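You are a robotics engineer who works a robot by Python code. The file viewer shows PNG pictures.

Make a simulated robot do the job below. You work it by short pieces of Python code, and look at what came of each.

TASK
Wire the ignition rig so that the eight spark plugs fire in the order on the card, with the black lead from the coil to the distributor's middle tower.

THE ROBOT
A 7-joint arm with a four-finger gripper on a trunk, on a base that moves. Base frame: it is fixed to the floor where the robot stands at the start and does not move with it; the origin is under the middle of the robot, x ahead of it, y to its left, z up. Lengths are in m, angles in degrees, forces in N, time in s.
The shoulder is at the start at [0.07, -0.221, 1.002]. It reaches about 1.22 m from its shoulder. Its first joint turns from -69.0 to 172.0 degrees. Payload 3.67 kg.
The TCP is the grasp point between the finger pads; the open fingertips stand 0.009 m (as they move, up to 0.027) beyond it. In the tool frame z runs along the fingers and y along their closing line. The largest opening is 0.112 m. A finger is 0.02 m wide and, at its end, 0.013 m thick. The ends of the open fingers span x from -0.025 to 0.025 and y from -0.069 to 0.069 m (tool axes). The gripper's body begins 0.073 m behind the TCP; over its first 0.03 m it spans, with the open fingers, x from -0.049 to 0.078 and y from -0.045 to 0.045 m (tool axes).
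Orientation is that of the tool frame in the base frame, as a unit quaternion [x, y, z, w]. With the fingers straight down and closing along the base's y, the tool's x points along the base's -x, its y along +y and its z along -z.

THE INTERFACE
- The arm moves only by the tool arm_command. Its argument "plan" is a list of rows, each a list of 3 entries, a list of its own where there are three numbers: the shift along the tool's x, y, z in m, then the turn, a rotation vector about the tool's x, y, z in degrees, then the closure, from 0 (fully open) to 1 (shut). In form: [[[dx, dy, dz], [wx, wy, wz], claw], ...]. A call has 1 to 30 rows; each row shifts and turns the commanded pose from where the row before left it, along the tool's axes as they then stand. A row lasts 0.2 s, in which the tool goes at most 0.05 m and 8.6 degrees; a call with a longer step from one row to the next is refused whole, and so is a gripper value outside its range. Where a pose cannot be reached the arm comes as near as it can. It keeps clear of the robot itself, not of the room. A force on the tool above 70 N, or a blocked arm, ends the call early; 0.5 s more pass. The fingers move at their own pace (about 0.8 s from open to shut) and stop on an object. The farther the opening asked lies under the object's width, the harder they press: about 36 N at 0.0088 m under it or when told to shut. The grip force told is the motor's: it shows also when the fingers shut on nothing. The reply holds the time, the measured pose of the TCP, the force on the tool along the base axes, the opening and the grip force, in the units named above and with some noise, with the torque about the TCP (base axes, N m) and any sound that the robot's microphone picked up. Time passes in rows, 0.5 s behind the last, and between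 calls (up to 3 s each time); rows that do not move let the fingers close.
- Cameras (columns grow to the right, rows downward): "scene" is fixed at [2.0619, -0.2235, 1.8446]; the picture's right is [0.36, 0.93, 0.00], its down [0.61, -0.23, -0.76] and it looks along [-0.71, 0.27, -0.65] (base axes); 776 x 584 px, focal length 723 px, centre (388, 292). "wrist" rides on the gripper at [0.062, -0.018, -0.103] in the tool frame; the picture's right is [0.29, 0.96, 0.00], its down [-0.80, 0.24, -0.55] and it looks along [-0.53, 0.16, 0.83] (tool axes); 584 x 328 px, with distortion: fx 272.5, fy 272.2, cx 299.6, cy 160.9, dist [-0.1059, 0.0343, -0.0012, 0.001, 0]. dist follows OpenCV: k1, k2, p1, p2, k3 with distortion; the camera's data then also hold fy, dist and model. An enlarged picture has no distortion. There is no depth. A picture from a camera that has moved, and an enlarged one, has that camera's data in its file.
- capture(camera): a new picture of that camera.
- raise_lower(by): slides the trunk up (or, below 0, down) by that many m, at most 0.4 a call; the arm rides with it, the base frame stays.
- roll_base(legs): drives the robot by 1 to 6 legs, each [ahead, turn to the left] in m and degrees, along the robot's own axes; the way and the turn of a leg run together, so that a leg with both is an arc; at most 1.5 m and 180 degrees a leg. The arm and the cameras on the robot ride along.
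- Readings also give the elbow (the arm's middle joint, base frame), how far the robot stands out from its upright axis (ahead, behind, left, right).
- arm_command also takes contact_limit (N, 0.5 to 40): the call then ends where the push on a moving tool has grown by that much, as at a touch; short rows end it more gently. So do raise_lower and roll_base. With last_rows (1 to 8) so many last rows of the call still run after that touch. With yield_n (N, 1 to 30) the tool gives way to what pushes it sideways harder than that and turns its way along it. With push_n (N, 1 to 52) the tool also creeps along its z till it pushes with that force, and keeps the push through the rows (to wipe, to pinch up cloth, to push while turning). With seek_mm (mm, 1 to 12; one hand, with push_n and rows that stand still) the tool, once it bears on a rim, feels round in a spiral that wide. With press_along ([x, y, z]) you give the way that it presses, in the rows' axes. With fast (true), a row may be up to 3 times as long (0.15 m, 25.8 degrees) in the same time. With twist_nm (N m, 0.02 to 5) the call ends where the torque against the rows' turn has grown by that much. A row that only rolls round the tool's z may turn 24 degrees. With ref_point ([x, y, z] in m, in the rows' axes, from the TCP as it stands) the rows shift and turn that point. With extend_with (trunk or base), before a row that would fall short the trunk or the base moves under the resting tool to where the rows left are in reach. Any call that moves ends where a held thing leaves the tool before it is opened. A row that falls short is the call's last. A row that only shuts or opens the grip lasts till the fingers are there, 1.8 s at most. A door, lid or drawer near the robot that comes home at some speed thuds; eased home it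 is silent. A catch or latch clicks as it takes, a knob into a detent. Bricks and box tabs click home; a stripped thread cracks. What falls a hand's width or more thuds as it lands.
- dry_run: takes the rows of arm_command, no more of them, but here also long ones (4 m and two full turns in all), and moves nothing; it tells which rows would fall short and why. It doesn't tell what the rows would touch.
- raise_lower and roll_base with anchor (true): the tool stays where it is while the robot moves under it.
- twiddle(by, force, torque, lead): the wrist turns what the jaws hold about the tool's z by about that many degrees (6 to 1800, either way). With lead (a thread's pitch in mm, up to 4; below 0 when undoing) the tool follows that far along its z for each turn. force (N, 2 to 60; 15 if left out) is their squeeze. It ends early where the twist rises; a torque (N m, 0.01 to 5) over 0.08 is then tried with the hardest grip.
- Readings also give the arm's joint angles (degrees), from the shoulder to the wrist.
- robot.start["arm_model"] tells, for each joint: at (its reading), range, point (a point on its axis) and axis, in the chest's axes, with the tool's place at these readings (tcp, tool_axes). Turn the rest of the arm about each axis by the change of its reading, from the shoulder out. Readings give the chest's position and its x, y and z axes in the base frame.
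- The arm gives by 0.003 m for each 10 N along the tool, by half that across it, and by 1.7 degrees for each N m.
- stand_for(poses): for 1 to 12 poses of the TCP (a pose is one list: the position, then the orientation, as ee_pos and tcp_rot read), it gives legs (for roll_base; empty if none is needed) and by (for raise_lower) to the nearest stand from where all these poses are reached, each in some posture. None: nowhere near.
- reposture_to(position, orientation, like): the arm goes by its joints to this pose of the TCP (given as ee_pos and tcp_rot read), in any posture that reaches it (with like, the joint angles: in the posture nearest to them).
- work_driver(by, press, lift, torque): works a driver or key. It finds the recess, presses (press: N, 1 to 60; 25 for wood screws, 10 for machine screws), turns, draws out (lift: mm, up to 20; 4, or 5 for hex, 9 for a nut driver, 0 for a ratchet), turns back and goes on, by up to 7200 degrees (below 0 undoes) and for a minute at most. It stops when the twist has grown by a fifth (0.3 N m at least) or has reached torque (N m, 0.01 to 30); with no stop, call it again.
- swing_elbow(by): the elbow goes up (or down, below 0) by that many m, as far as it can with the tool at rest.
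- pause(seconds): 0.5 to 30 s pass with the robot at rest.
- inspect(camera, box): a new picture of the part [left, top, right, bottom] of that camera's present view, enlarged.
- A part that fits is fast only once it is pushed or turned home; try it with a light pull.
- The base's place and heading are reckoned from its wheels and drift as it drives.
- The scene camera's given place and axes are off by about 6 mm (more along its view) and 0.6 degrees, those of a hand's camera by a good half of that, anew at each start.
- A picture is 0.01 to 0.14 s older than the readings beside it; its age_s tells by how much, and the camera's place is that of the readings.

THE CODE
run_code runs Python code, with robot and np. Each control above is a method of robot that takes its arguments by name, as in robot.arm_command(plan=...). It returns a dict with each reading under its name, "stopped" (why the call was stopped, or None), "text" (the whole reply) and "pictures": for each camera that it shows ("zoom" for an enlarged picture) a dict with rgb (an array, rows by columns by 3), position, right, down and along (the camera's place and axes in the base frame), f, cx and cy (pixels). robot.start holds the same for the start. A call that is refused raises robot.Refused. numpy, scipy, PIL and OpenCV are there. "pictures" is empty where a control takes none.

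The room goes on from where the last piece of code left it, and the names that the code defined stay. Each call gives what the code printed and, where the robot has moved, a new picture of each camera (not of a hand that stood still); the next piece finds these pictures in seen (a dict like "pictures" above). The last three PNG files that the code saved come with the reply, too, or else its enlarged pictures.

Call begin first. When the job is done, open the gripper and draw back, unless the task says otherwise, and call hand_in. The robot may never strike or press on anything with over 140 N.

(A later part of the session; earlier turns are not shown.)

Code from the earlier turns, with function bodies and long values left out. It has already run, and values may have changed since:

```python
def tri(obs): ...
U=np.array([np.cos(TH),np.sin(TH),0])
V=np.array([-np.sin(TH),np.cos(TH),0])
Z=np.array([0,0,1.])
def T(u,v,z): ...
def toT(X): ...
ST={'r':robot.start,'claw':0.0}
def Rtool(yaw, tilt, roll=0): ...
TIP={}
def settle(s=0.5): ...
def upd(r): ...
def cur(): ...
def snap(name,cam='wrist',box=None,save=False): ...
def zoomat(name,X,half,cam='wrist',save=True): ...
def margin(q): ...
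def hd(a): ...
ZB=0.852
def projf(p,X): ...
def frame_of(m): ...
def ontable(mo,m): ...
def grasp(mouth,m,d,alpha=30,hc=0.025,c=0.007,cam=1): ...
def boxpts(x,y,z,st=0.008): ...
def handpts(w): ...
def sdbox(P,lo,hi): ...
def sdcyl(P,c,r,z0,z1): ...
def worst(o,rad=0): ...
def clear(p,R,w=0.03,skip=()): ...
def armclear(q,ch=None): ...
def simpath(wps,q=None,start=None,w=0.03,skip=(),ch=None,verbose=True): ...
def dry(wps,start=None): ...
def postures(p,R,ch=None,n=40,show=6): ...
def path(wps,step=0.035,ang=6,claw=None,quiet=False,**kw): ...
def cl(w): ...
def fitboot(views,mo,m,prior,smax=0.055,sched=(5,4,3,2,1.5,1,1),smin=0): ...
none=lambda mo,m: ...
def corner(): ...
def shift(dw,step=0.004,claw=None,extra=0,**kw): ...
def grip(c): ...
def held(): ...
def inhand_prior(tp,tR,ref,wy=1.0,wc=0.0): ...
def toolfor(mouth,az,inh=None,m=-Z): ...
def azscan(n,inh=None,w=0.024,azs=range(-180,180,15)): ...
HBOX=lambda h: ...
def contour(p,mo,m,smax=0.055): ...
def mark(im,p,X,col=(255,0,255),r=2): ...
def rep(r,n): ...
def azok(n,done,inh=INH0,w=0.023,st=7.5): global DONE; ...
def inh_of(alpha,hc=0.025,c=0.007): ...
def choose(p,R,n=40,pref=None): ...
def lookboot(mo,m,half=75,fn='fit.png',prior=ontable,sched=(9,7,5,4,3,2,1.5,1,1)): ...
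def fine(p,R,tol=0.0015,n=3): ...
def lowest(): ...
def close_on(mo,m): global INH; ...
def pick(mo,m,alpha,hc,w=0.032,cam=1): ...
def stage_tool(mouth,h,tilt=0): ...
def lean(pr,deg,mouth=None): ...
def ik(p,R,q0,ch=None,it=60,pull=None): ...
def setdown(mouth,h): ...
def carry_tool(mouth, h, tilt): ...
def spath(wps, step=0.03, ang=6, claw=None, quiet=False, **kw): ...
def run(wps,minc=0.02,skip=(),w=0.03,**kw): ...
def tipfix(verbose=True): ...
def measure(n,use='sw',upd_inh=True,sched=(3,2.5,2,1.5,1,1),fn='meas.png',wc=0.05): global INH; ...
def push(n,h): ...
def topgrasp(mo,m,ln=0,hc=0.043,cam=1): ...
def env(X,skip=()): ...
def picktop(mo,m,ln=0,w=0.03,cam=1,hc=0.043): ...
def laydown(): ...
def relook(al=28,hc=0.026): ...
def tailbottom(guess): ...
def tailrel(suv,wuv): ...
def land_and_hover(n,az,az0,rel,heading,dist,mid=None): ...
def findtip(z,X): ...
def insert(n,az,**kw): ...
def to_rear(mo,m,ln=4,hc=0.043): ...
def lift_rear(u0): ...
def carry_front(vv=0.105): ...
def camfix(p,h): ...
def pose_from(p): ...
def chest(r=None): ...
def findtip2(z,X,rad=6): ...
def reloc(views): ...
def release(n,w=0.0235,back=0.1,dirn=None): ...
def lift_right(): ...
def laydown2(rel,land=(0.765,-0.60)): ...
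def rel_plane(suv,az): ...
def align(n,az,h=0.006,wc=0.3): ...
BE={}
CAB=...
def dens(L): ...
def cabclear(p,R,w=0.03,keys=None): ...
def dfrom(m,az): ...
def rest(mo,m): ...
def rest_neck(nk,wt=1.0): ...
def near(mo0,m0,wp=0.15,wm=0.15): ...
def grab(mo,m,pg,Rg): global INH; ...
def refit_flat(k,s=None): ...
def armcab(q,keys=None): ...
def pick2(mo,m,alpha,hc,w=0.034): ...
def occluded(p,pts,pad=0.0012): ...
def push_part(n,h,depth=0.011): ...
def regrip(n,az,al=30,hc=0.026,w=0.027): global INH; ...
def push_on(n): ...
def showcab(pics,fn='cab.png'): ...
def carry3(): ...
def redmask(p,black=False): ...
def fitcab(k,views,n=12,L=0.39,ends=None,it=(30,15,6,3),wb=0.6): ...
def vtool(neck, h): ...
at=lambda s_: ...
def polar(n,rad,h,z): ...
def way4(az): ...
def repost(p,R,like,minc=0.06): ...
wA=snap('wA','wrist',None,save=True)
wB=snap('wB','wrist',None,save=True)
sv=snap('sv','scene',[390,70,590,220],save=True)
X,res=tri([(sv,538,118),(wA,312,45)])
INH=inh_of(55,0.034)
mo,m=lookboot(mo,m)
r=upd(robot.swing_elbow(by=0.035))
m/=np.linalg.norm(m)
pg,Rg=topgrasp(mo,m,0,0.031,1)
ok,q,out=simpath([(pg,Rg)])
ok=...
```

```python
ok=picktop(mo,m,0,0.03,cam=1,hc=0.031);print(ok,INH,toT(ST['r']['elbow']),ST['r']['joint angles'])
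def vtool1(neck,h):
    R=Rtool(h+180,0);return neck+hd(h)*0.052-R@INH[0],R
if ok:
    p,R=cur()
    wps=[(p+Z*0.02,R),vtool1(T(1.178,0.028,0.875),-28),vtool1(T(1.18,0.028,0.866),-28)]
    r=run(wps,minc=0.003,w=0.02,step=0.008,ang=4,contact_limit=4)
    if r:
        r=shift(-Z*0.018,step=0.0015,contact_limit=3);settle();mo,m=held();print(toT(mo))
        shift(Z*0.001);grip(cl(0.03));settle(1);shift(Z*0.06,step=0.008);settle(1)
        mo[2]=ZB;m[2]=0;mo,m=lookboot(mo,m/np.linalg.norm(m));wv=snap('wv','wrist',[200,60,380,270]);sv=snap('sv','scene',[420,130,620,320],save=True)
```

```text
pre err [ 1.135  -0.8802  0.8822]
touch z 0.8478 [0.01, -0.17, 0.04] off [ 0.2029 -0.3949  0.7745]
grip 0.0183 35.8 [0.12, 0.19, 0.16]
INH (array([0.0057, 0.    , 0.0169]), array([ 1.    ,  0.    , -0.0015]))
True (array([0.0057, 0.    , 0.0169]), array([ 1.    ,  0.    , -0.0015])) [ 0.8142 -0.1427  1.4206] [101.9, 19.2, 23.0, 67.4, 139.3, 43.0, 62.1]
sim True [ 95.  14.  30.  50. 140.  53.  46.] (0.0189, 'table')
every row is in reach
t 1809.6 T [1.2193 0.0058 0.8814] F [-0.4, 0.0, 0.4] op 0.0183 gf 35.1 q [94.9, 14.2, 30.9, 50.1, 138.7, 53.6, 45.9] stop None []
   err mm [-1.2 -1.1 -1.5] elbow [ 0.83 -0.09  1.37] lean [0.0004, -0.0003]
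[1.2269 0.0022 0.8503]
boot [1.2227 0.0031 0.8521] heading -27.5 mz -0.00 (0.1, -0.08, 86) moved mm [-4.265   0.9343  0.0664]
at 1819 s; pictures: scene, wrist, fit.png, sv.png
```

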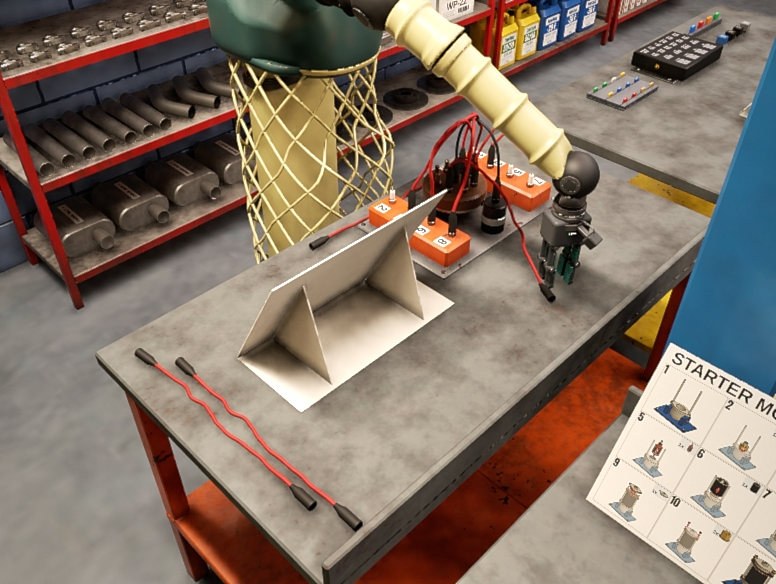

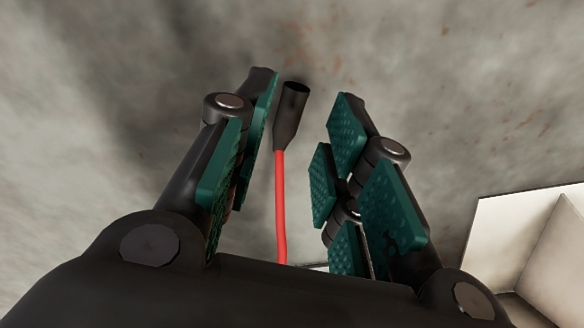

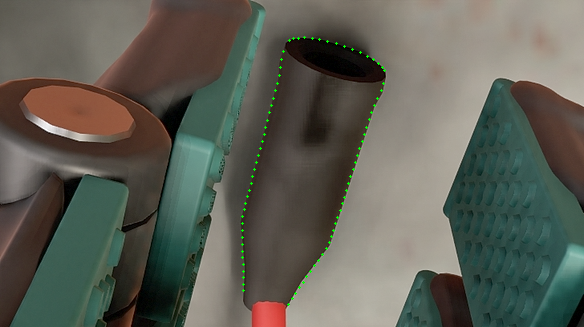

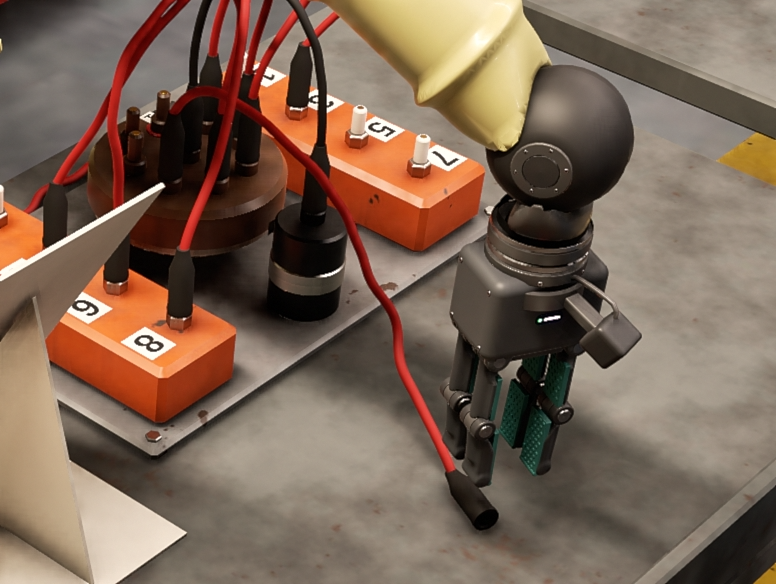

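```python
m[2]=0;m/=np.linalg.norm(m);mo[2]=ZB;BE['T6']=(mo,m)
CAB['T6']=[(0.868,0.072,0.996),(0.91,0.058,1.03),(0.97,0.055,1.03),(1.04,0.055,0.985),(1.11,0.045,0.92),tuple(toT(mo-m*0.052))]
fitcab('T6',[sv,wv]);showcab([sv,wv])
for al,hc in ((45,0.031),(50,0.033),(55,0.034)):
    pg,Rg=grasp(mo,m,-Z,al,hc);print(al,cabclear(pg,Rg,0.03),clear(pg,Rg,0.03))
INH=inh_of(52,0.033);pg,Rg=grasp(mo,m,-Z,52,0.033)
AZ=-100
def way6(AZ): return [carry_tool(T(1.21,0.03,0.98),-15,15),carry_tool(T(1.18,0.17,1.02),25,35),carry_tool(T(1.09,0.29,1.01),60,55),toolfor(T(0.98,0.335,0.99),AZ),toolfor(TIP['P5']+Z*0.025+V*0.04,AZ),toolfor(TIP['P5']+Z*0.02,AZ),toolfor(TIP['P5']-Z*0.02,AZ)]
W=[(pg+Z*0.08+m*0.01,Rg),(pg,Rg),(pg+Z*0.05,Rg)]+way6(AZ)
ok,q,out=simpath(W,w=0.02,skip=('P5',))
ok,q,out=simpath(W[:2],w=0.02,verbose=False);print(armcab(q));dry(W)
for pp,RR in way6(AZ): print(cabclear(pp,RR,0.02,['T4','C']),round(np.linalg.norm(pp+RR@(INH[0]-0.052*INH[1])-T(0.92,0.058,1.04)),3))
```

```text
T6 [(0.868, 0.072, 0.996), (0.888, 0.067, 1.022), (0.917, 0.063, 1.036), (0.95, 0.06, 1.037), (0.982, 0.058, 1.027), (1.013, 0.058, 1.012), (1.04, 0.056, 0.993), (1.064, 0.05, 0.97), (1.089, 0.046, 0.948), (1.11, 0.04, 0.924), (1.13, 0.033, 0.898), (1.153, 0.03, 0.875), (1.177, 0.027, 0.852)] len 0.399
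45 {'T4': 0.121, 'T5': 0.098, 'C': 0.051, 'T3': 0.134, 'T6': -0.002, 'T2': 0.08} ((0.002, 'table'), (0.0621, 'table'))
50 {'T4': 0.135, 'T5': 0.109, 'C': 0.067, 'T3': 0.139, 'T6': -0.001, 'T2': 0.086} ((0.002, 'table'), (0.0701, 'table'))
55 {'T4': 0.151, 'T5': 0.124, 'C': 0.085, 'T3': 0.148, 'T6': -0.001, 'T2': 0.096} ((0.002, 'table'), (0.0775, 'table'))
 -> [1.2083 0.0106 0.9569] ok [111. -18. -17.  82. 110.   4. 114.] [(0.0675, 'table'), (0.1358, 'coil'), (0.1218, 'card')]
 -> [1.1994 0.0153 0.8769] FAIL [102. -23. -26.  78. 164.  -1.  69.] [(0.002, 'table'), (0.0731, 'table'), (0.0662, 'coil')]
 -> [1.1994 0.0153 0.9269] FAIL [107. -22. -23.  82. 162.   0.  68.] [(0.052, 'table'), (0.1173, 'coil'), (0.1002, 'coil')]
 -> [1.1918 0.0349 1.0109] FAIL [119.  -0.   3.  82. 147.  18.  48.] [(0.095, 'table'), (0.1376, 'coil'), (0.1541, 'coil')]
 -> [1.1735 0.167  1.0555] FAIL [114.   7.  29.  69. 143.  51.   7.] [(0.1483, 'table'), (0.1634, 'coil'), (0.1993, 'card')]
 -> [1.0927 0.2947 1.0458] FAIL [111.  -6.  33.  64. 139.  72. -15.] [(0.128, 'P7'), (0.2018, 'coil'), (0.2895, 'coil')]
 -> [0.9843 0.3596 1.0162] FAIL [105. -23.  30.  61. 127.  97. -19.] [(0.086, 'bankL'), (0.1674, 'table'), (0.2646, 'table')]
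 -> [0.9116 0.3242 0.988 ] FAIL [109. -21.  31.  77. 128.  90. -10.] [(0.0485, 'bankL'), (0.1298, 'bankL'), (0.2363, 'P3')]
 -> [0.9116 0.2842 0.983 ] FAIL [110. -18.  30.  81. 127.  87. -10.] [(0.0352, 'P3'), (0.1048, 'P3'), (0.2091, 'P3')]
 -> [0.9116 0.2842 0.943 ] FAIL [106. -19.  28.  79. 126.  86.  -9.] [(0.0034, 'bankL'), (0.0701, 'bankL'), (0.1772, 'bankL')]
{'T4': 0.068, 'T5': 0.055, 'C': 0.03, 'T3': 0.046, 'T6': 0.031, 'T2': 0.047}
every row is in reach
{'T4': 0.203, 'C': 0.146} 0.246
{'T4': 0.195, 'C': 0.17} 0.241
{'T4': 0.134, 'C': 0.185} 0.258
{'T4': 0.076, 'C': 0.209} 0.283
{'T4': 0.018, 'C': 0.177} 0.243
{'T4': 0.004, 'C': 0.139} 0.204
{'T4': 0.027, 'C': 0.146} 0.214
at 1819 s; pictures: scene, wrist, cab.png
```

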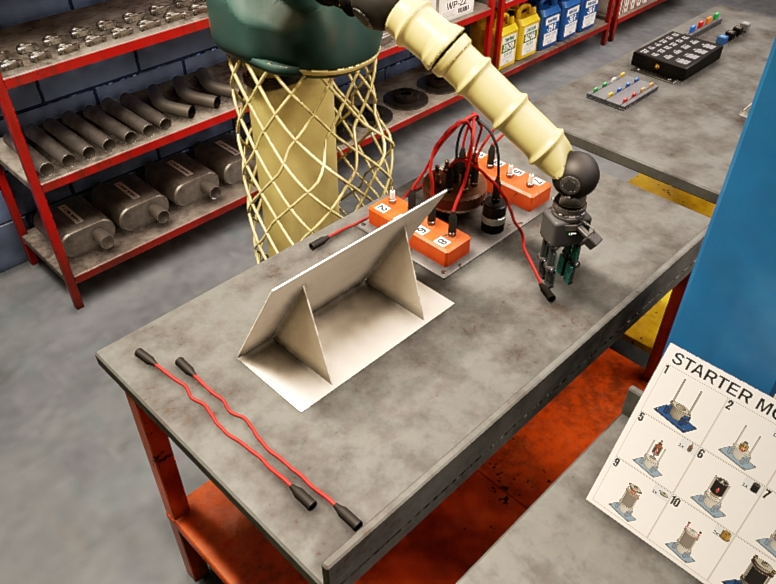

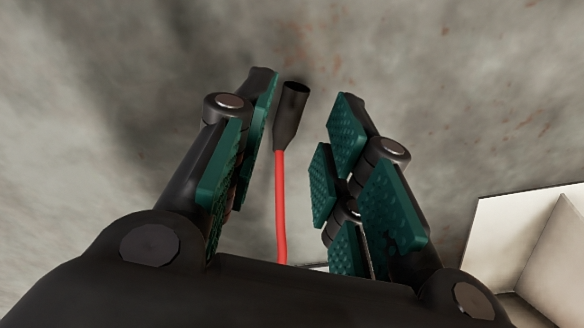

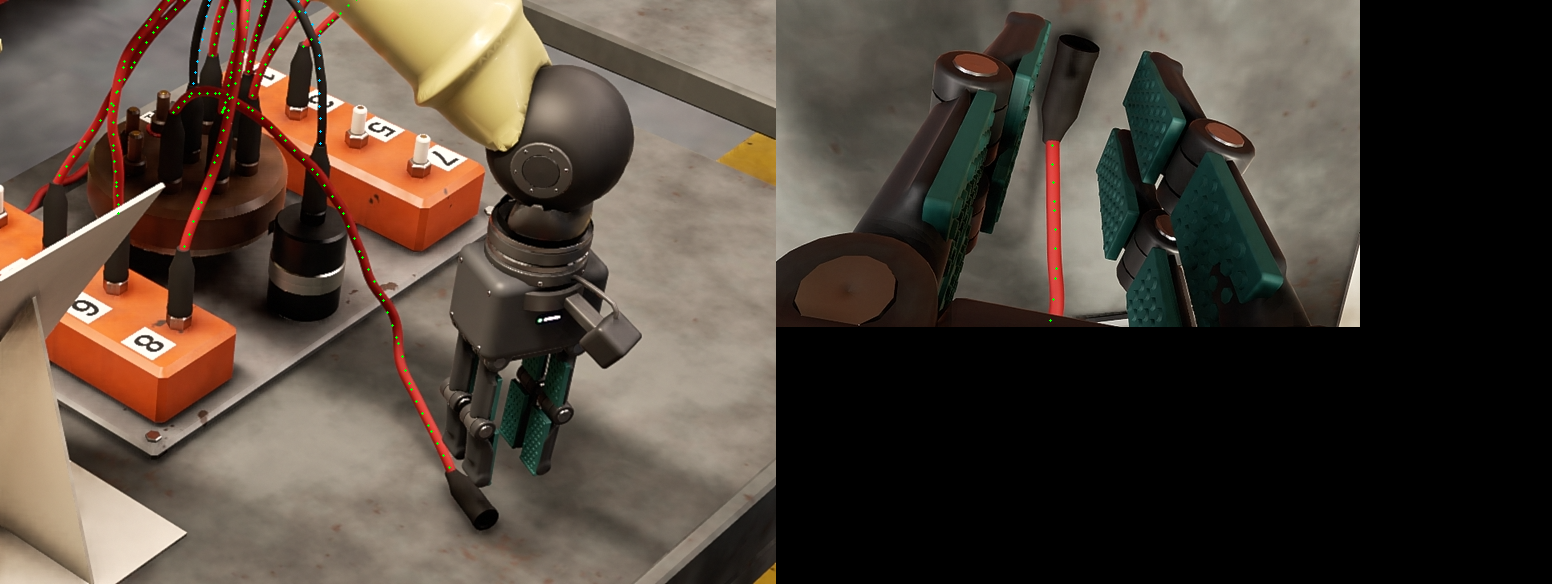

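```python
def elbow_to(q2,tol=5,n=4):
    for i in range(n):
        e=ST['r']['joint angles'][1]-q2
        if abs(e)<tol: break
        r=upd(robot.swing_elbow(by=float(np.clip(e*0.004,-0.06,0.06))))
    print('q',ST['r']['joint angles'],'elbow',toT(ST['r']['elbow']).round(2))
for al in (75,64,56):
    pg,Rg=grasp(mo,m,-Z,al,0.034)
    r=run([(pg+Z*0.11+m*0.02,Rg)],step=0.015,ang=4,w=0.036,claw=cl(0.036));elbow_to(22)
ok,q,out=simpath([(pg,Rg)]);print(armcab(q))
```

```text
sim True [109.  13.  22.  67. 128.  40.  61.] (0.1053, 'rim')
every row is in reach
t 1821.6 T [1.2273 0.0013 0.981 ] F [0.4, 0.3, -0.2] op 0.0359 gf 0.1 q [109.0, 12.9, 21.9, 67.1, 128.3, 40.2, 61.1] stop None []
   err mm [ 0.3  0.6 -0.8] elbow [ 0.81 -0.09  1.49] lean [0.0005, -0.0001]
q [105.5, 19.4, 34.8, 67.3, 112.6, 47.3, 67.1] elbow [ 0.81 -0.14  1.46]
sim True [110.  15.  25.  75. 100.  37.  85.] (0.112, 'table')
every row is in reach
t 1824.8 T [1.2249 0.003  0.9865] F [0.5, 0.3, -1.1] op 0.0359 gf 0.1 q [109.8, 16.1, 26.9, 74.9, 98.9, 38.1, 85.3] stop None []
   err mm [2.8 0.8 1.7] elbow [ 0.81 -0.12  1.5 ] lean [0.0006, -0.0005]
q [106.7, 21.1, 36.0, 75.0, 90.7, 44.4, 85.9] elbow [ 0.8  -0.15  1.46]
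sim True [109.  18.  30.  80.  78.  41. 102.] (0.112, 'table')
every row is in reach
t 1827.9 T [1.2182 0.006  0.9872] F [0.0, 0.3, 0.1] op 0.0359 gf 0.1 q [109.0, 18.9, 31.2, 80.2, 77.4, 42.3, 101.7] stop None []
   err mm [-0.2  0.5  0.8] elbow [ 0.8  -0.14  1.49] lean [0.0003, 0.0]
q [109.0, 18.9, 31.2, 80.2, 77.4, 42.3, 101.7] elbow [ 0.8  -0.14  1.49]
 -> [1.2005 0.0147 0.8764] ok [101.  16.  30.  77.  70.  39. 111.] [(0.002, 'table'), (0.0789, 'table'), (0.0881, 'coil')]
{'T4': 0.137, 'T5': 0.043, 'C': 0.073, 'T3': 0.072, 'T6': 0.043, 'T2': 0.053}
at 1828 s; pictures: scene, wrist
```

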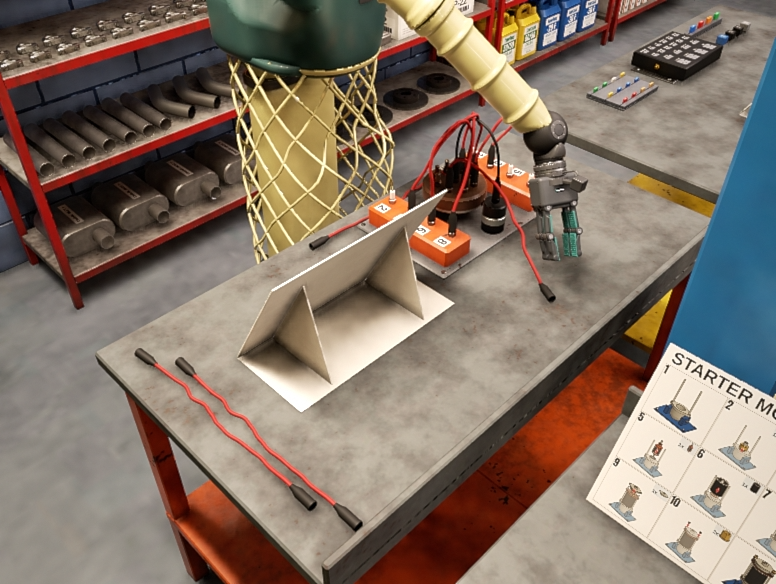

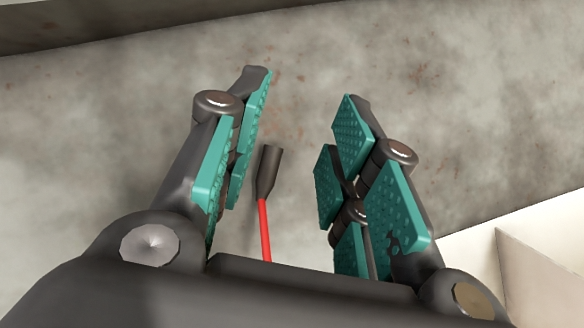

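```python
pg,Rg=grasp(mo,m,-Z,57,0.034)
r=run([(pg+Z*0.025,Rg)],minc=0.01,w=0.036,claw=cl(0.034),step=0.01,contact_limit=4)
mo2,m2=lookboot(mo,m)
if np.linalg.norm(mo2-mo)<0.007 and m2@m>0.98:
    m2[2]=0;m2/=np.linalg.norm(m2);mo2[2]=ZB;mo,m=mo2,m2
    ok=pick2(mo,m,57,0.034);print(ok)
```

```text
sim True [103.  17.  30.  78.  73.  40. 108.] (0.027, 'table')
every row is in reach
t 1832.3 T [1.1994 0.0135 0.9004] F [0.1, 0.5, 0.1] op 0.0337 gf 0.1 q [102.6, 17.3, 30.5, 78.3, 72.1, 40.3, 107.9] stop None []
   err mm [-1.  -1.5 -0.8] elbow [ 0.82 -0.12  1.43] lean [0.0004, -0.0002]
boot [1.2222 0.0031 0.8519] heading -27.3 mz 0.00 (0.09, 0.07, 74) moved mm [-0.5064 -0.0546 -0.071 ]
pre err [0.4161 0.8229 0.8767]
boot moved [ 0.6826  0.7041 -0.0226] deg 0.1 (0.06, 0.04, 71)
touch z 0.8446 [0.83, -0.44, 1.52] off [ 0.5271  0.6708 -0.3213]
grip 0.0189 35.7 [0.07, 0.07, 0.32]
INH (array([0.0057, 0.    , 0.0343]), array([0.8382, 0.    , 0.5454]))
True
at 1841 s; pictures: scene, wrist, fit.png
```

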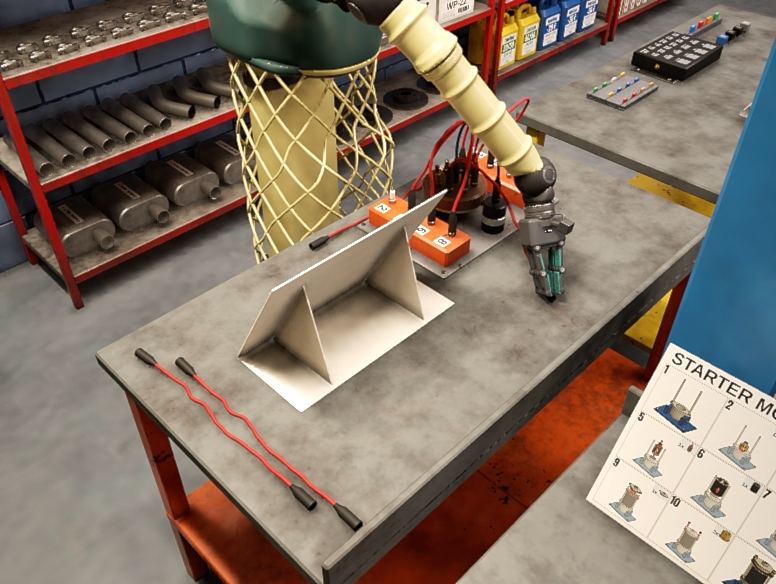

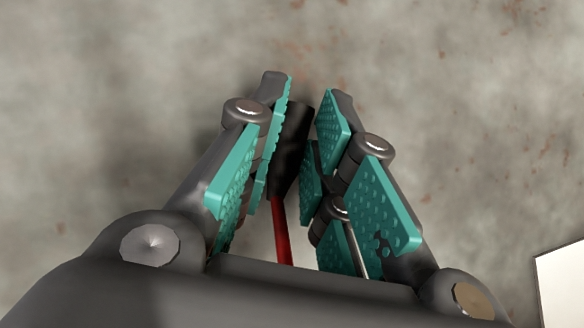

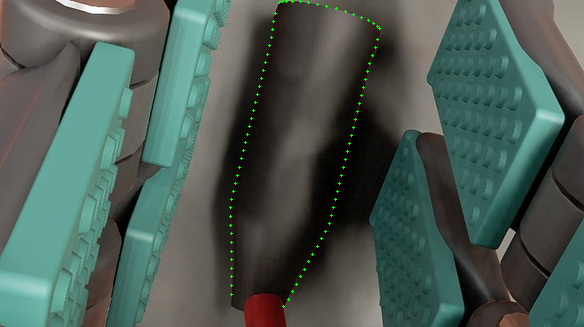

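```python
p,R=cur();AZ=-102
W=[(p+Z*0.05-m*0.004,R),carry_tool(T(1.21,0.03,0.98),-15,15),carry_tool(T(1.18,0.17,1.02),25,35),carry_tool(T(1.08,0.28,1.0),60,55),carry_tool(T(0.99,0.325,0.985),75,75)]
W2=[toolfor(TIP['P5']+Z*0.028+V*0.05+U*0.02,AZ),toolfor(TIP['P5']+Z*0.02,AZ),toolfor(TIP['P5']-Z*0.022,AZ)]
ok,q,out=simpath(W+W2,w=0.02,skip=('P5',))
if dry(W+W2):
    r=spath(W,step=0.012,ang=3,contact_limit=5)
settle(1);s2=snap('s2','scene',[400,50,660,245],save=True)
```

```text
-> [1.199  0.0181 0.9276] ok [105.  18.  31.  80.  74.  41. 107.] [(0.0533, 'table'), (0.1283, 'coil'), (0.1186, 'coil')]
 -> [1.1945 0.0342 1.0108] ok [109.  23.  39.  78. 101.  45.  66.] [(0.0963, 'table'), (0.1492, 'coil'), (0.1466, 'card')]
 -> [1.1759 0.1681 1.0544] ok [103.  16.  53.  65. 118.  69.  16.] [(0.1496, 'table'), (0.174, 'coil'), (0.1843, 'card')]
 -> [1.0837 0.2865 1.0339] ok [101.   2.  53.  63. 116.  86.  -7.] [(0.1138, 'P7'), (0.197, 'P7'), (0.2529, 'card')]
 -> [0.9948 0.343  1.0143] ok [100. -10.  48.  65. 114.  99. -10.] [(0.0805, 'bankL'), (0.1732, 'bankL'), (0.2689, 'P3')]
 -> [0.9326 0.3347 0.9883] ok [ 99. -15.  43.  69. 114. 107.  -7.] [(0.0499, 'bankL'), (0.1283, 'table'), (0.2211, 'table')]
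 -> [0.9126 0.2847 0.9803] ok [100. -10.  43.  77. 114. 103.  -3.] [(0.0347, 'P7'), (0.0978, 'bankL'), (0.194, 'P3')]
 -> [0.9126 0.2847 0.9383] ok [ 97. -11.  41.  75. 112. 102.  -3.] [(-0.0011, 'bankL'), (0.0608, 'bankL'), (0.1644, 'P3')]
every row is in reach
t 1865.3 T [0.9911 0.3418 1.0158] F [0.2, 0.8, -0.3] op 0.0189 gf 35.7 q [100.2, -8.7, 49.9, 66.6, 112.5, 99.1, -9.3] stop None []
   err mm [-2.9 -2.6  1.5] elbow [0.82 0.12 1.42] lean [0.0002, 0.0001]
at 1866 s; pictures: scene, wrist, s2.png
```

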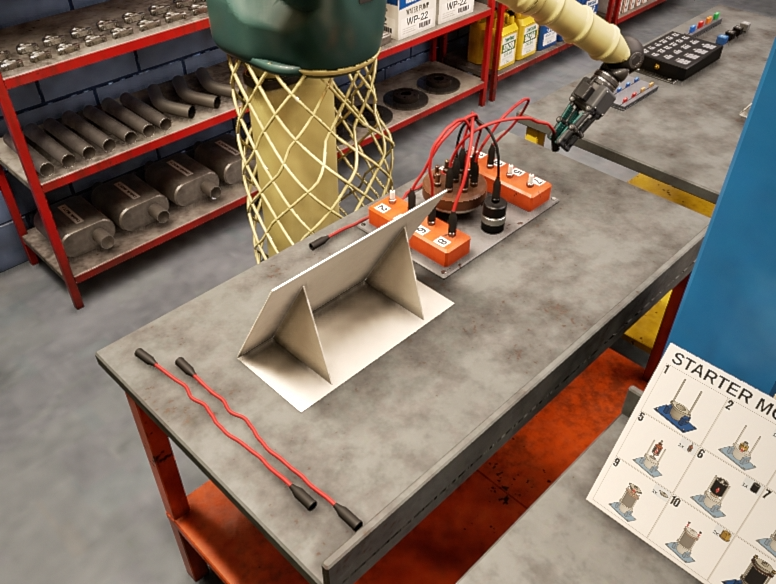

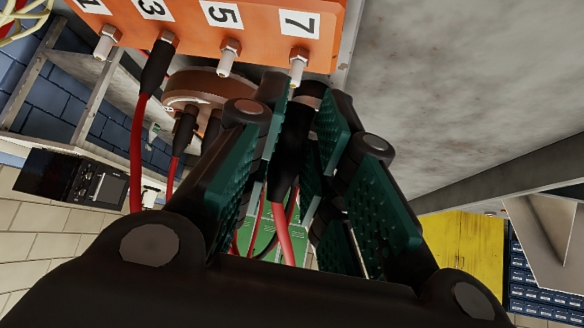

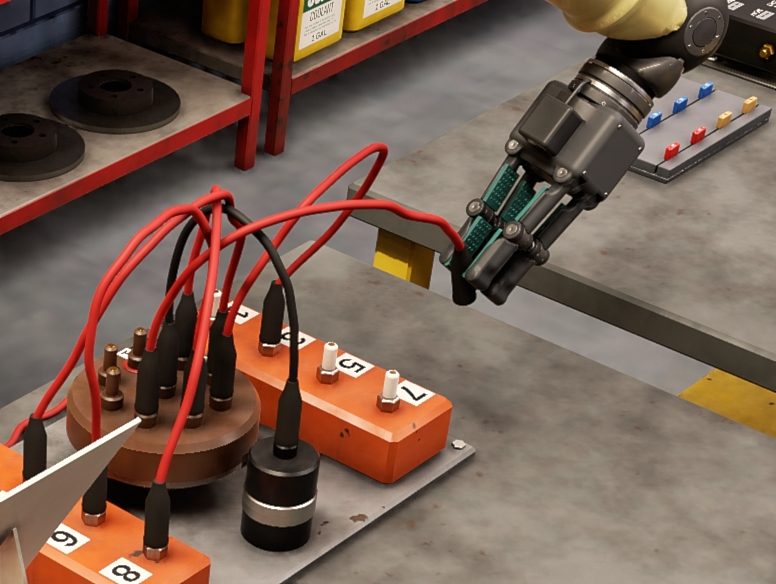

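```python
r=run([toolfor(TIP['P5']+Z*0.026+V*0.045+U*0.02,AZ),toolfor(TIP['P5']+Z*0.018,AZ)],minc=0.005,w=0.02,step=0.008,ang=3,contact_limit=4)
settle(1);a,b=measure('P5');print(clear(*toolfor(TIP['P5']-Z*0.023,AZ),0.019,('P5',)));s2=snap('s2','scene',[400,50,660,245],save=True)
```

```text
sim True [ 99.  -9.  44.  77. 112. 104.  -3.] (0.0204, 'P5')
every row is in reach
t 1872.1 T [0.9129 0.2824 0.9808] F [-0.3, 0.9, 0.7] op 0.0189 gf 35.9 q [99.4, -9.5, 43.5, 77.3, 112.4, 104.0, -2.8] stop None []
   err mm [ 1.2 -2.   2.5] elbow [0.82 0.12 1.42] lean [0.0002, 0.0001]
tipfix ['P1', 'P7'] dx [-1.73 -2.94  0.64] res 0.13
inhand [ 6.7  0.7 34. ] alpha 55.9 by 0.012 (0.26, -0.06, 83)
mouth-tip (u,v,z) mm [-0.6 -4.7 20.7] axis [ 0.007 -0.025 -1.   ]
((-0.0014, 'bankL'), (0.0602, 'bankL'))
at 1874 s; pictures: scene, wrist, meas.png, s2.png
```

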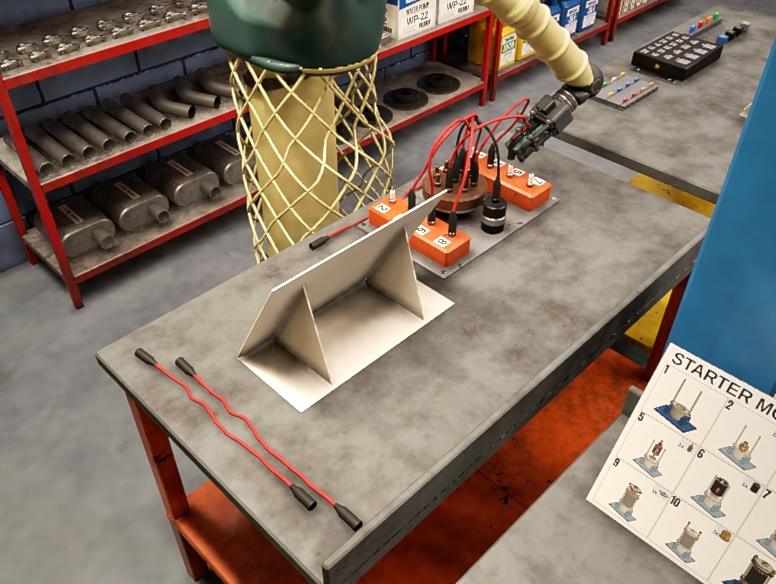

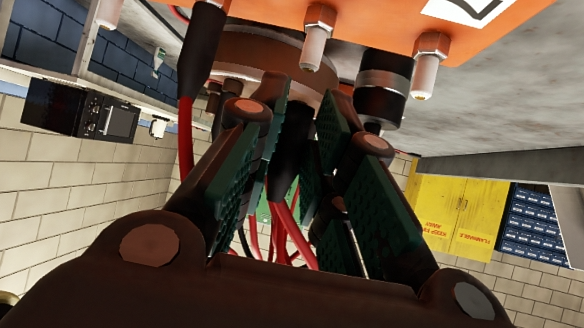

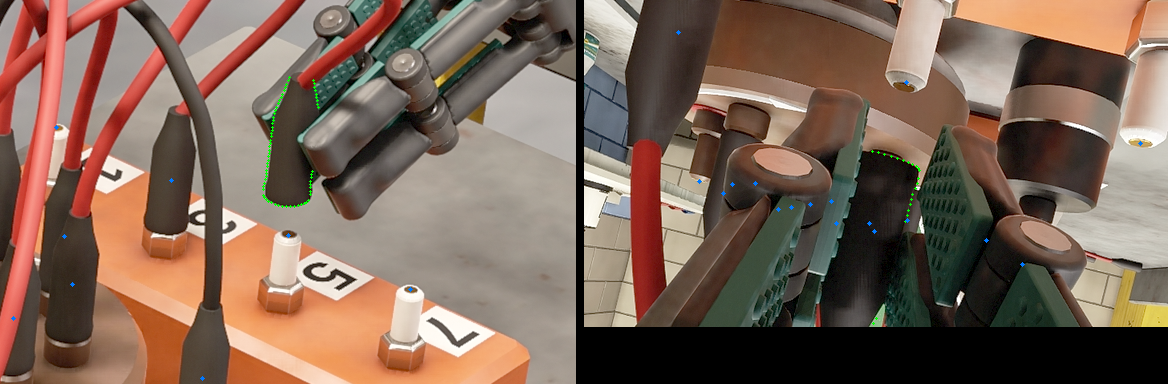

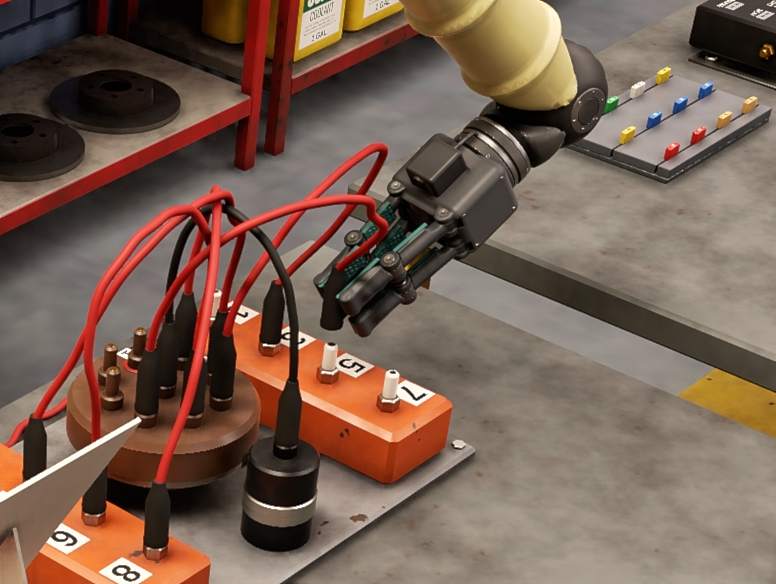

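```python
h=align('P5',AZ)
if h is not None:
    ok=push_part('P5',h,depth=0.013);print(ok)
s=zoomat('s',TIP['P5']+Z*0.01,50,'scene')
```

```text
tipfix ['P1', 'P7'] dx [-1.54 -3.04  0.78] res 0.20
inhand [ 6.8  0.4 33.7] alpha 56.5 by 0.013 (0.11, -0.01, 79)
mouth-tip (u,v,z) mm [-0.5  0.6  5.4] axis [-0.002  0.007 -1.   ]
mouth-tip [ 1.8  3.5 -0.7] F [-1.2 -0.5  1.3] op 0.0182 ["stopped in row 10: the force on the tool changed by as much as was asked; the commanded pose now lies on the row's line, as far along as the tool got"]
mouth-tip [ 0.1  3.5 -3.2] F [ 1.3 -2.5  6.4] op 0.0182 []
mouth-tip [ 0.9  1.8 -7.4] F [ 2.2 -1.7  1.5] op 0.0182 []
mouth-tip [ 1.4  2.6 -9.2] F [ 0.8 -1.1  4.4] op 0.0182 []
mouth-tip [  1.2   2.6 -12.5] F [ 0.2 -1.1  2.7] op 0.0182 []
mouth-tip [  1.2   2.6 -12.5] F [-0.1 -0.2  1.3] op 0.0182 []
True
at 1887 s; pictures: scene, wrist, meas.png, s.png
```

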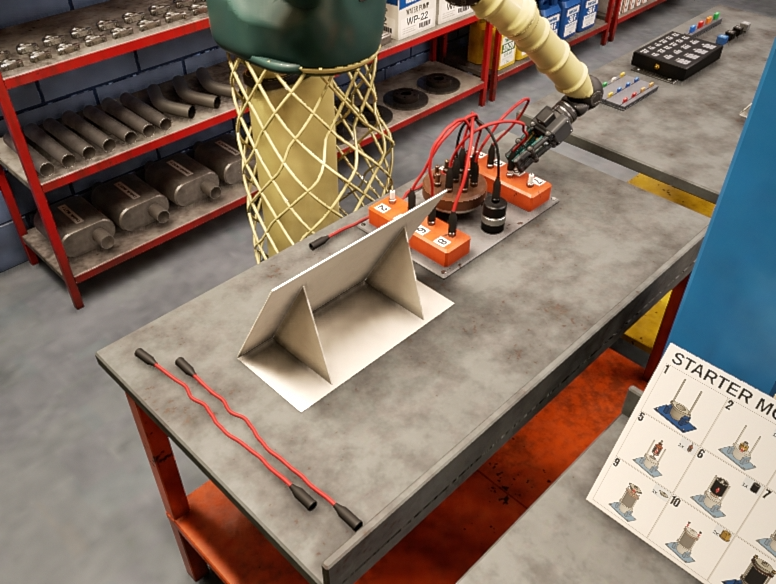

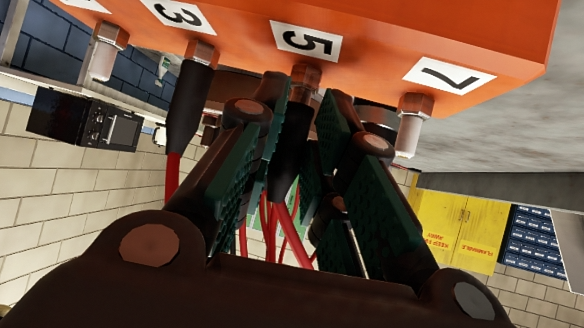

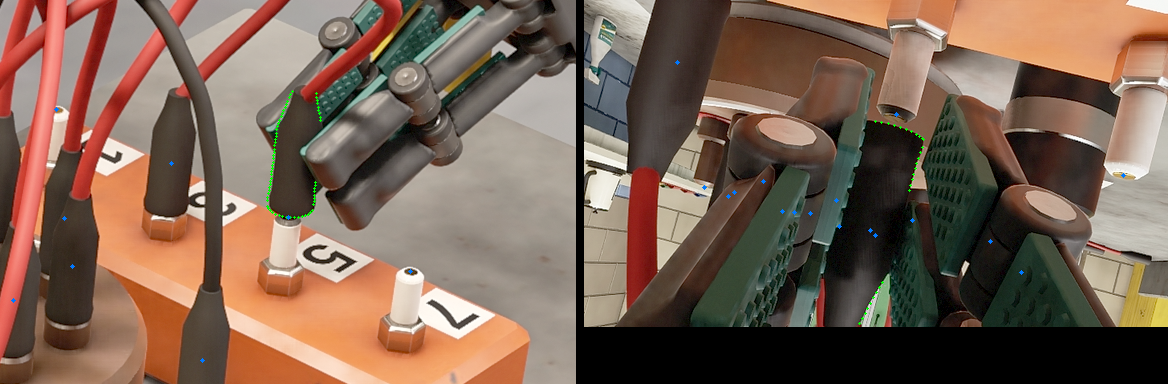

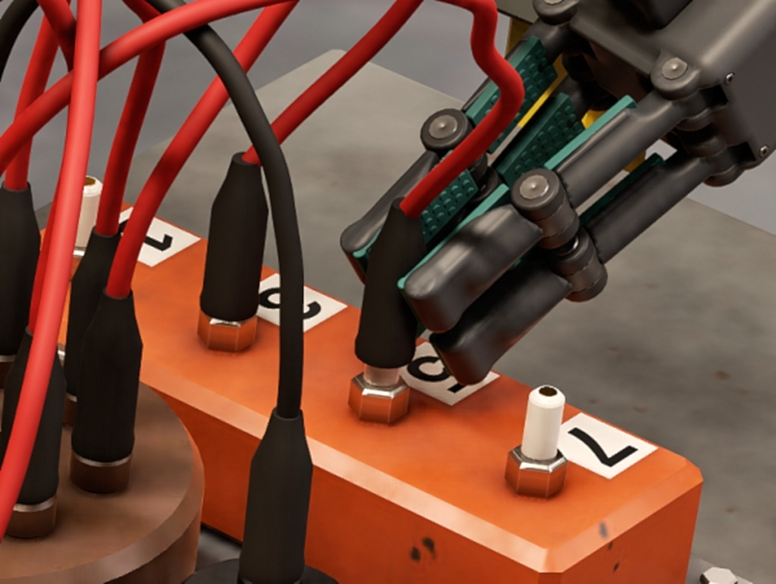

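```python
def regrip2(n,az,al,hc,w=0.027):
    global INH
    mo=held()[0].copy();grip(cl(w));settle(0.7)
    p,R=grasp(mo,-Z,hd(az),al,hc,c=0.008)
    r=spath([(p,R)],step=0.003,ang=2,contact_limit=4);settle(0.7)
    if r is None: return False
    print(fine(p,R,0.0015,2));grip(cl(0.0225));r=grip(1.0);r=settle(0.7);print('grip',r['opening'],r['mean force'])
    p,R=cur();INH=(R.T@(mo-p)*[1,0,1],R.T@-Z);return 0.0165<r['opening']<0.0205
ok=regrip2('P5',AZ,48,0.033)
if ok:
    ok=push_on('P5')
    if ok: ok=release('P5',w=0.03,back=0.09)
print(ok);settle(1);s=zoomat('s',TIP['P5']+Z*0.01,50,'scene');s2=snap('s2','scene',[400,50,660,245],save=True)
```

```text
t 1890.9 T [0.9123 0.2845 0.9527] F [-0.3, 0.5, -0.5] op 0.0267 gf 0.1 q [98.8, -6.5, 45.3, 80.2, 109.9, 96.0, -1.1] stop None []
   err mm [-0.5 -2.  -0.1] elbow [0.82 0.1  1.41] lean [0.0003, 0.0]
[0.2582 0.13   0.2426]
grip 0.0191 [1.38, -0.47, 0.84]
mouth-tip [  2.2   1.6 -12.4] F [ 1.3 -2.1  2.9] op 0.0191 []
mouth-tip [  1.4   1.8 -13. ] F [ 1.6 -2.2  6.6] op 0.0191 []
mouth-tip [  1.2   1.2 -14. ] F [-1.7 -2.9  8.8] op 0.0191 []
mouth-tip [  2.1   1.3 -16. ] F [-0.5 -2.3 12. ] op 0.0191 []
mouth-tip [  2.1   1.3 -16.6] F [-2.  -0.7 12.3] op 0.0191 []
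mouth-tip [  0.8   1.4 -19.3] F [-1.2 -1.8 11.1] op 0.0191 ['heard: snap']
pull test mouth-tip [  0.4   2.3 -18.1] F [-0.4  2.4 -4.4] op 0.0184 []
mouth-tip [  1.    1.8 -17.4] F [-1.7  1.7 -1.2] op 0.0184 []
mouth-tip [ 5.  27.1  6.2] F [ 0.2  0.  -0.5] op 0.0297 []
True
at 1919 s; pictures: scene, wrist, s.png, s2.png
```

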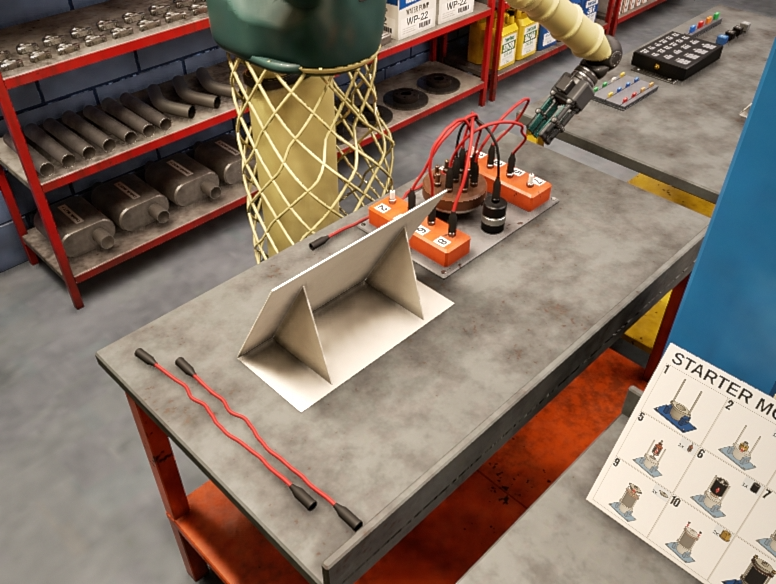

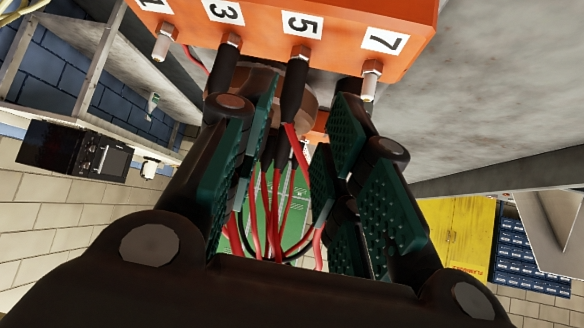

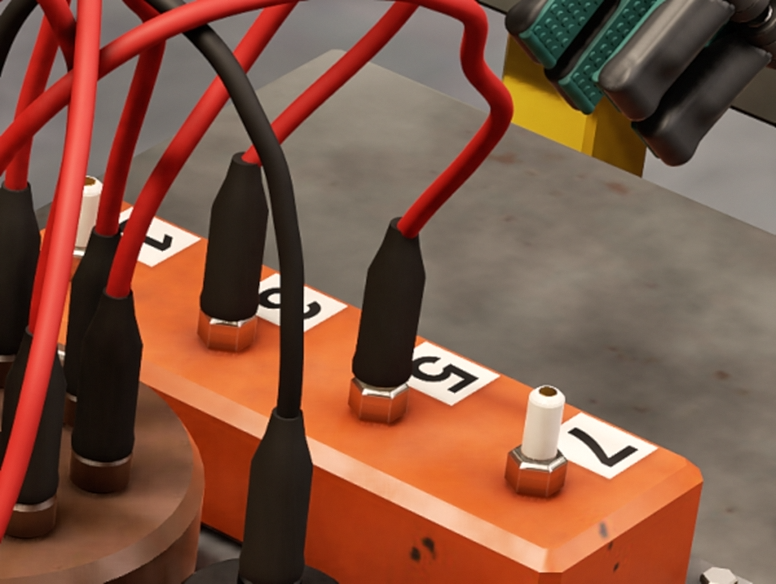

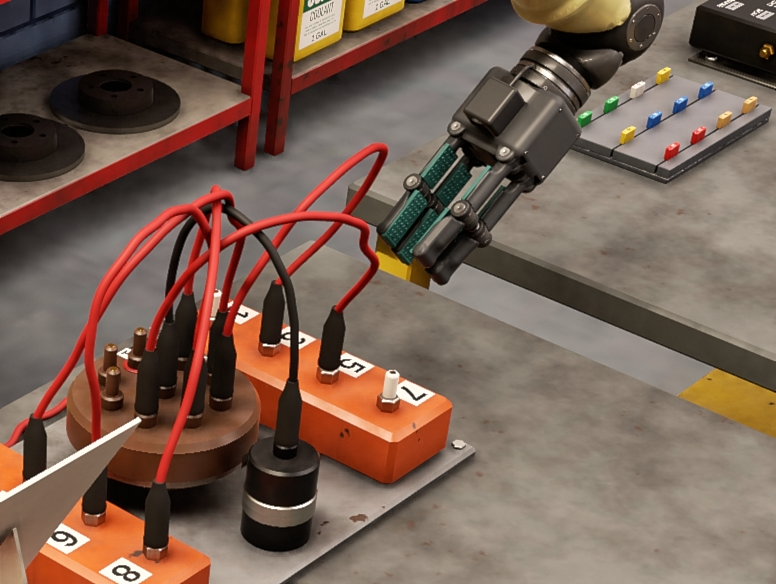

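```python
p,R=cur()
r=run([(p+V*0.04+Z*0.06,R),(T(0.94,0.38,1.27),Rtool(-90,25))],step=0.02,w=0.03,contact_limit=5)
r=run([(T(0.95,0.40,1.25),Rtool(-90,10))],step=0.02,w=0.1,claw=cl(0.1));settle(1.5)
wA=snap('wA','wrist',[170,0,450,210])
r=run([(T(1.09,0.30,1.27),Rtool(-150,5))],step=0.025,w=0.1);settle(1.5)
wB=snap('wB','wrist',[170,0,450,210]);sv=snap('sv','scene',[390,70,590,220])
CAB['T6']=[(0.868,0.072,0.996),(0.90,0.06,1.04),(0.95,0.07,1.075),(0.98,0.12,1.09),(0.98,0.19,1.08),(0.96,0.25,1.03),(0.907,0.26,0.968)]
fitcab('T6',[sv,wA,wB]);fitcab('T4',[sv,wA,wB]);showcab([sv,wA,wB])
```

```text
sim True [119.   1.  66.  84. 115.  97. -16.] (0.1026, 'P5')
every row is in reach
t 1930.3 T [0.9416 0.3814 1.2682] F [-0.8, 0.1, -0.9] op 0.0297 gf 0.0 q [118.2, 1.1, 66.5, 84.4, 115.0, 97.1, -15.5] stop None []
   err mm [ 0.9  2.  -1.8] elbow [0.78 0.04 1.59] lean [0.0002, 0.0001]
sim True [115.   6.  70.  87. 114.  86. -15.] (0.2786, 'P5')
every row is in reach
t 1932.5 T [0.9484 0.3972 1.2491] F [-0.4, -0.8, -0.7] op 0.1001 gf 0.1 q [115.0, 6.3, 70.4, 87.3, 114.0, 85.8, -14.8] stop None []
   err mm [-0.3 -3.2 -0.9] elbow [ 0.79 -0.01  1.57] lean [0.0003, -0.0003]
sim True [115.  11.  64.  71. 122.  84.  23.] (0.2768, 'P5')
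every row is in reach
t 1937.9 T [1.0884 0.3005 1.2733] F [0.5, 0.8, 0.1] op 0.1001 gf 0.0 q [114.8, 10.8, 63.7, 71.0, 122.2, 84.4, 23.3] stop None []
   err mm [-1.7 -0.2  3.3] elbow [ 0.79 -0.05  1.56] lean [0.0003, -0.0001]
T6 [(0.868, 0.072, 0.996), (0.882, 0.065, 1.028), (0.908, 0.062, 1.052), (0.936, 0.07, 1.071), (0.959, 0.092, 1.083), (0.965, 0.124, 1.091), (0.96, 0.158, 1.095), (0.962, 0.191, 1.091), (0.958, 0.213, 1.069), (0.954, 0.231, 1.043), (0.942, 0.246, 1.018), (0.924, 0.255, 0.993), (0.907, 0.26, 0.968)] len 0.399
T4 [(0.894, 0.133, 0.996), (0.901, 0.139, 1.028), (0.911, 0.151, 1.057), (0.918, 0.167, 1.085), (0.924, 0.193, 1.105), (0.928, 0.224, 1.116), (0.925, 0.256, 1.118), (0.918, 0.283, 1.104), (0.904, 0.293, 1.076), (0.889, 0.294, 1.047), (0.874, 0.289, 1.019), (0.859, 0.278, 0.992), (0.845, 0.26, 0.968)] len 0.393
at 1939 s; pictures: scene, wrist, cab.png
```

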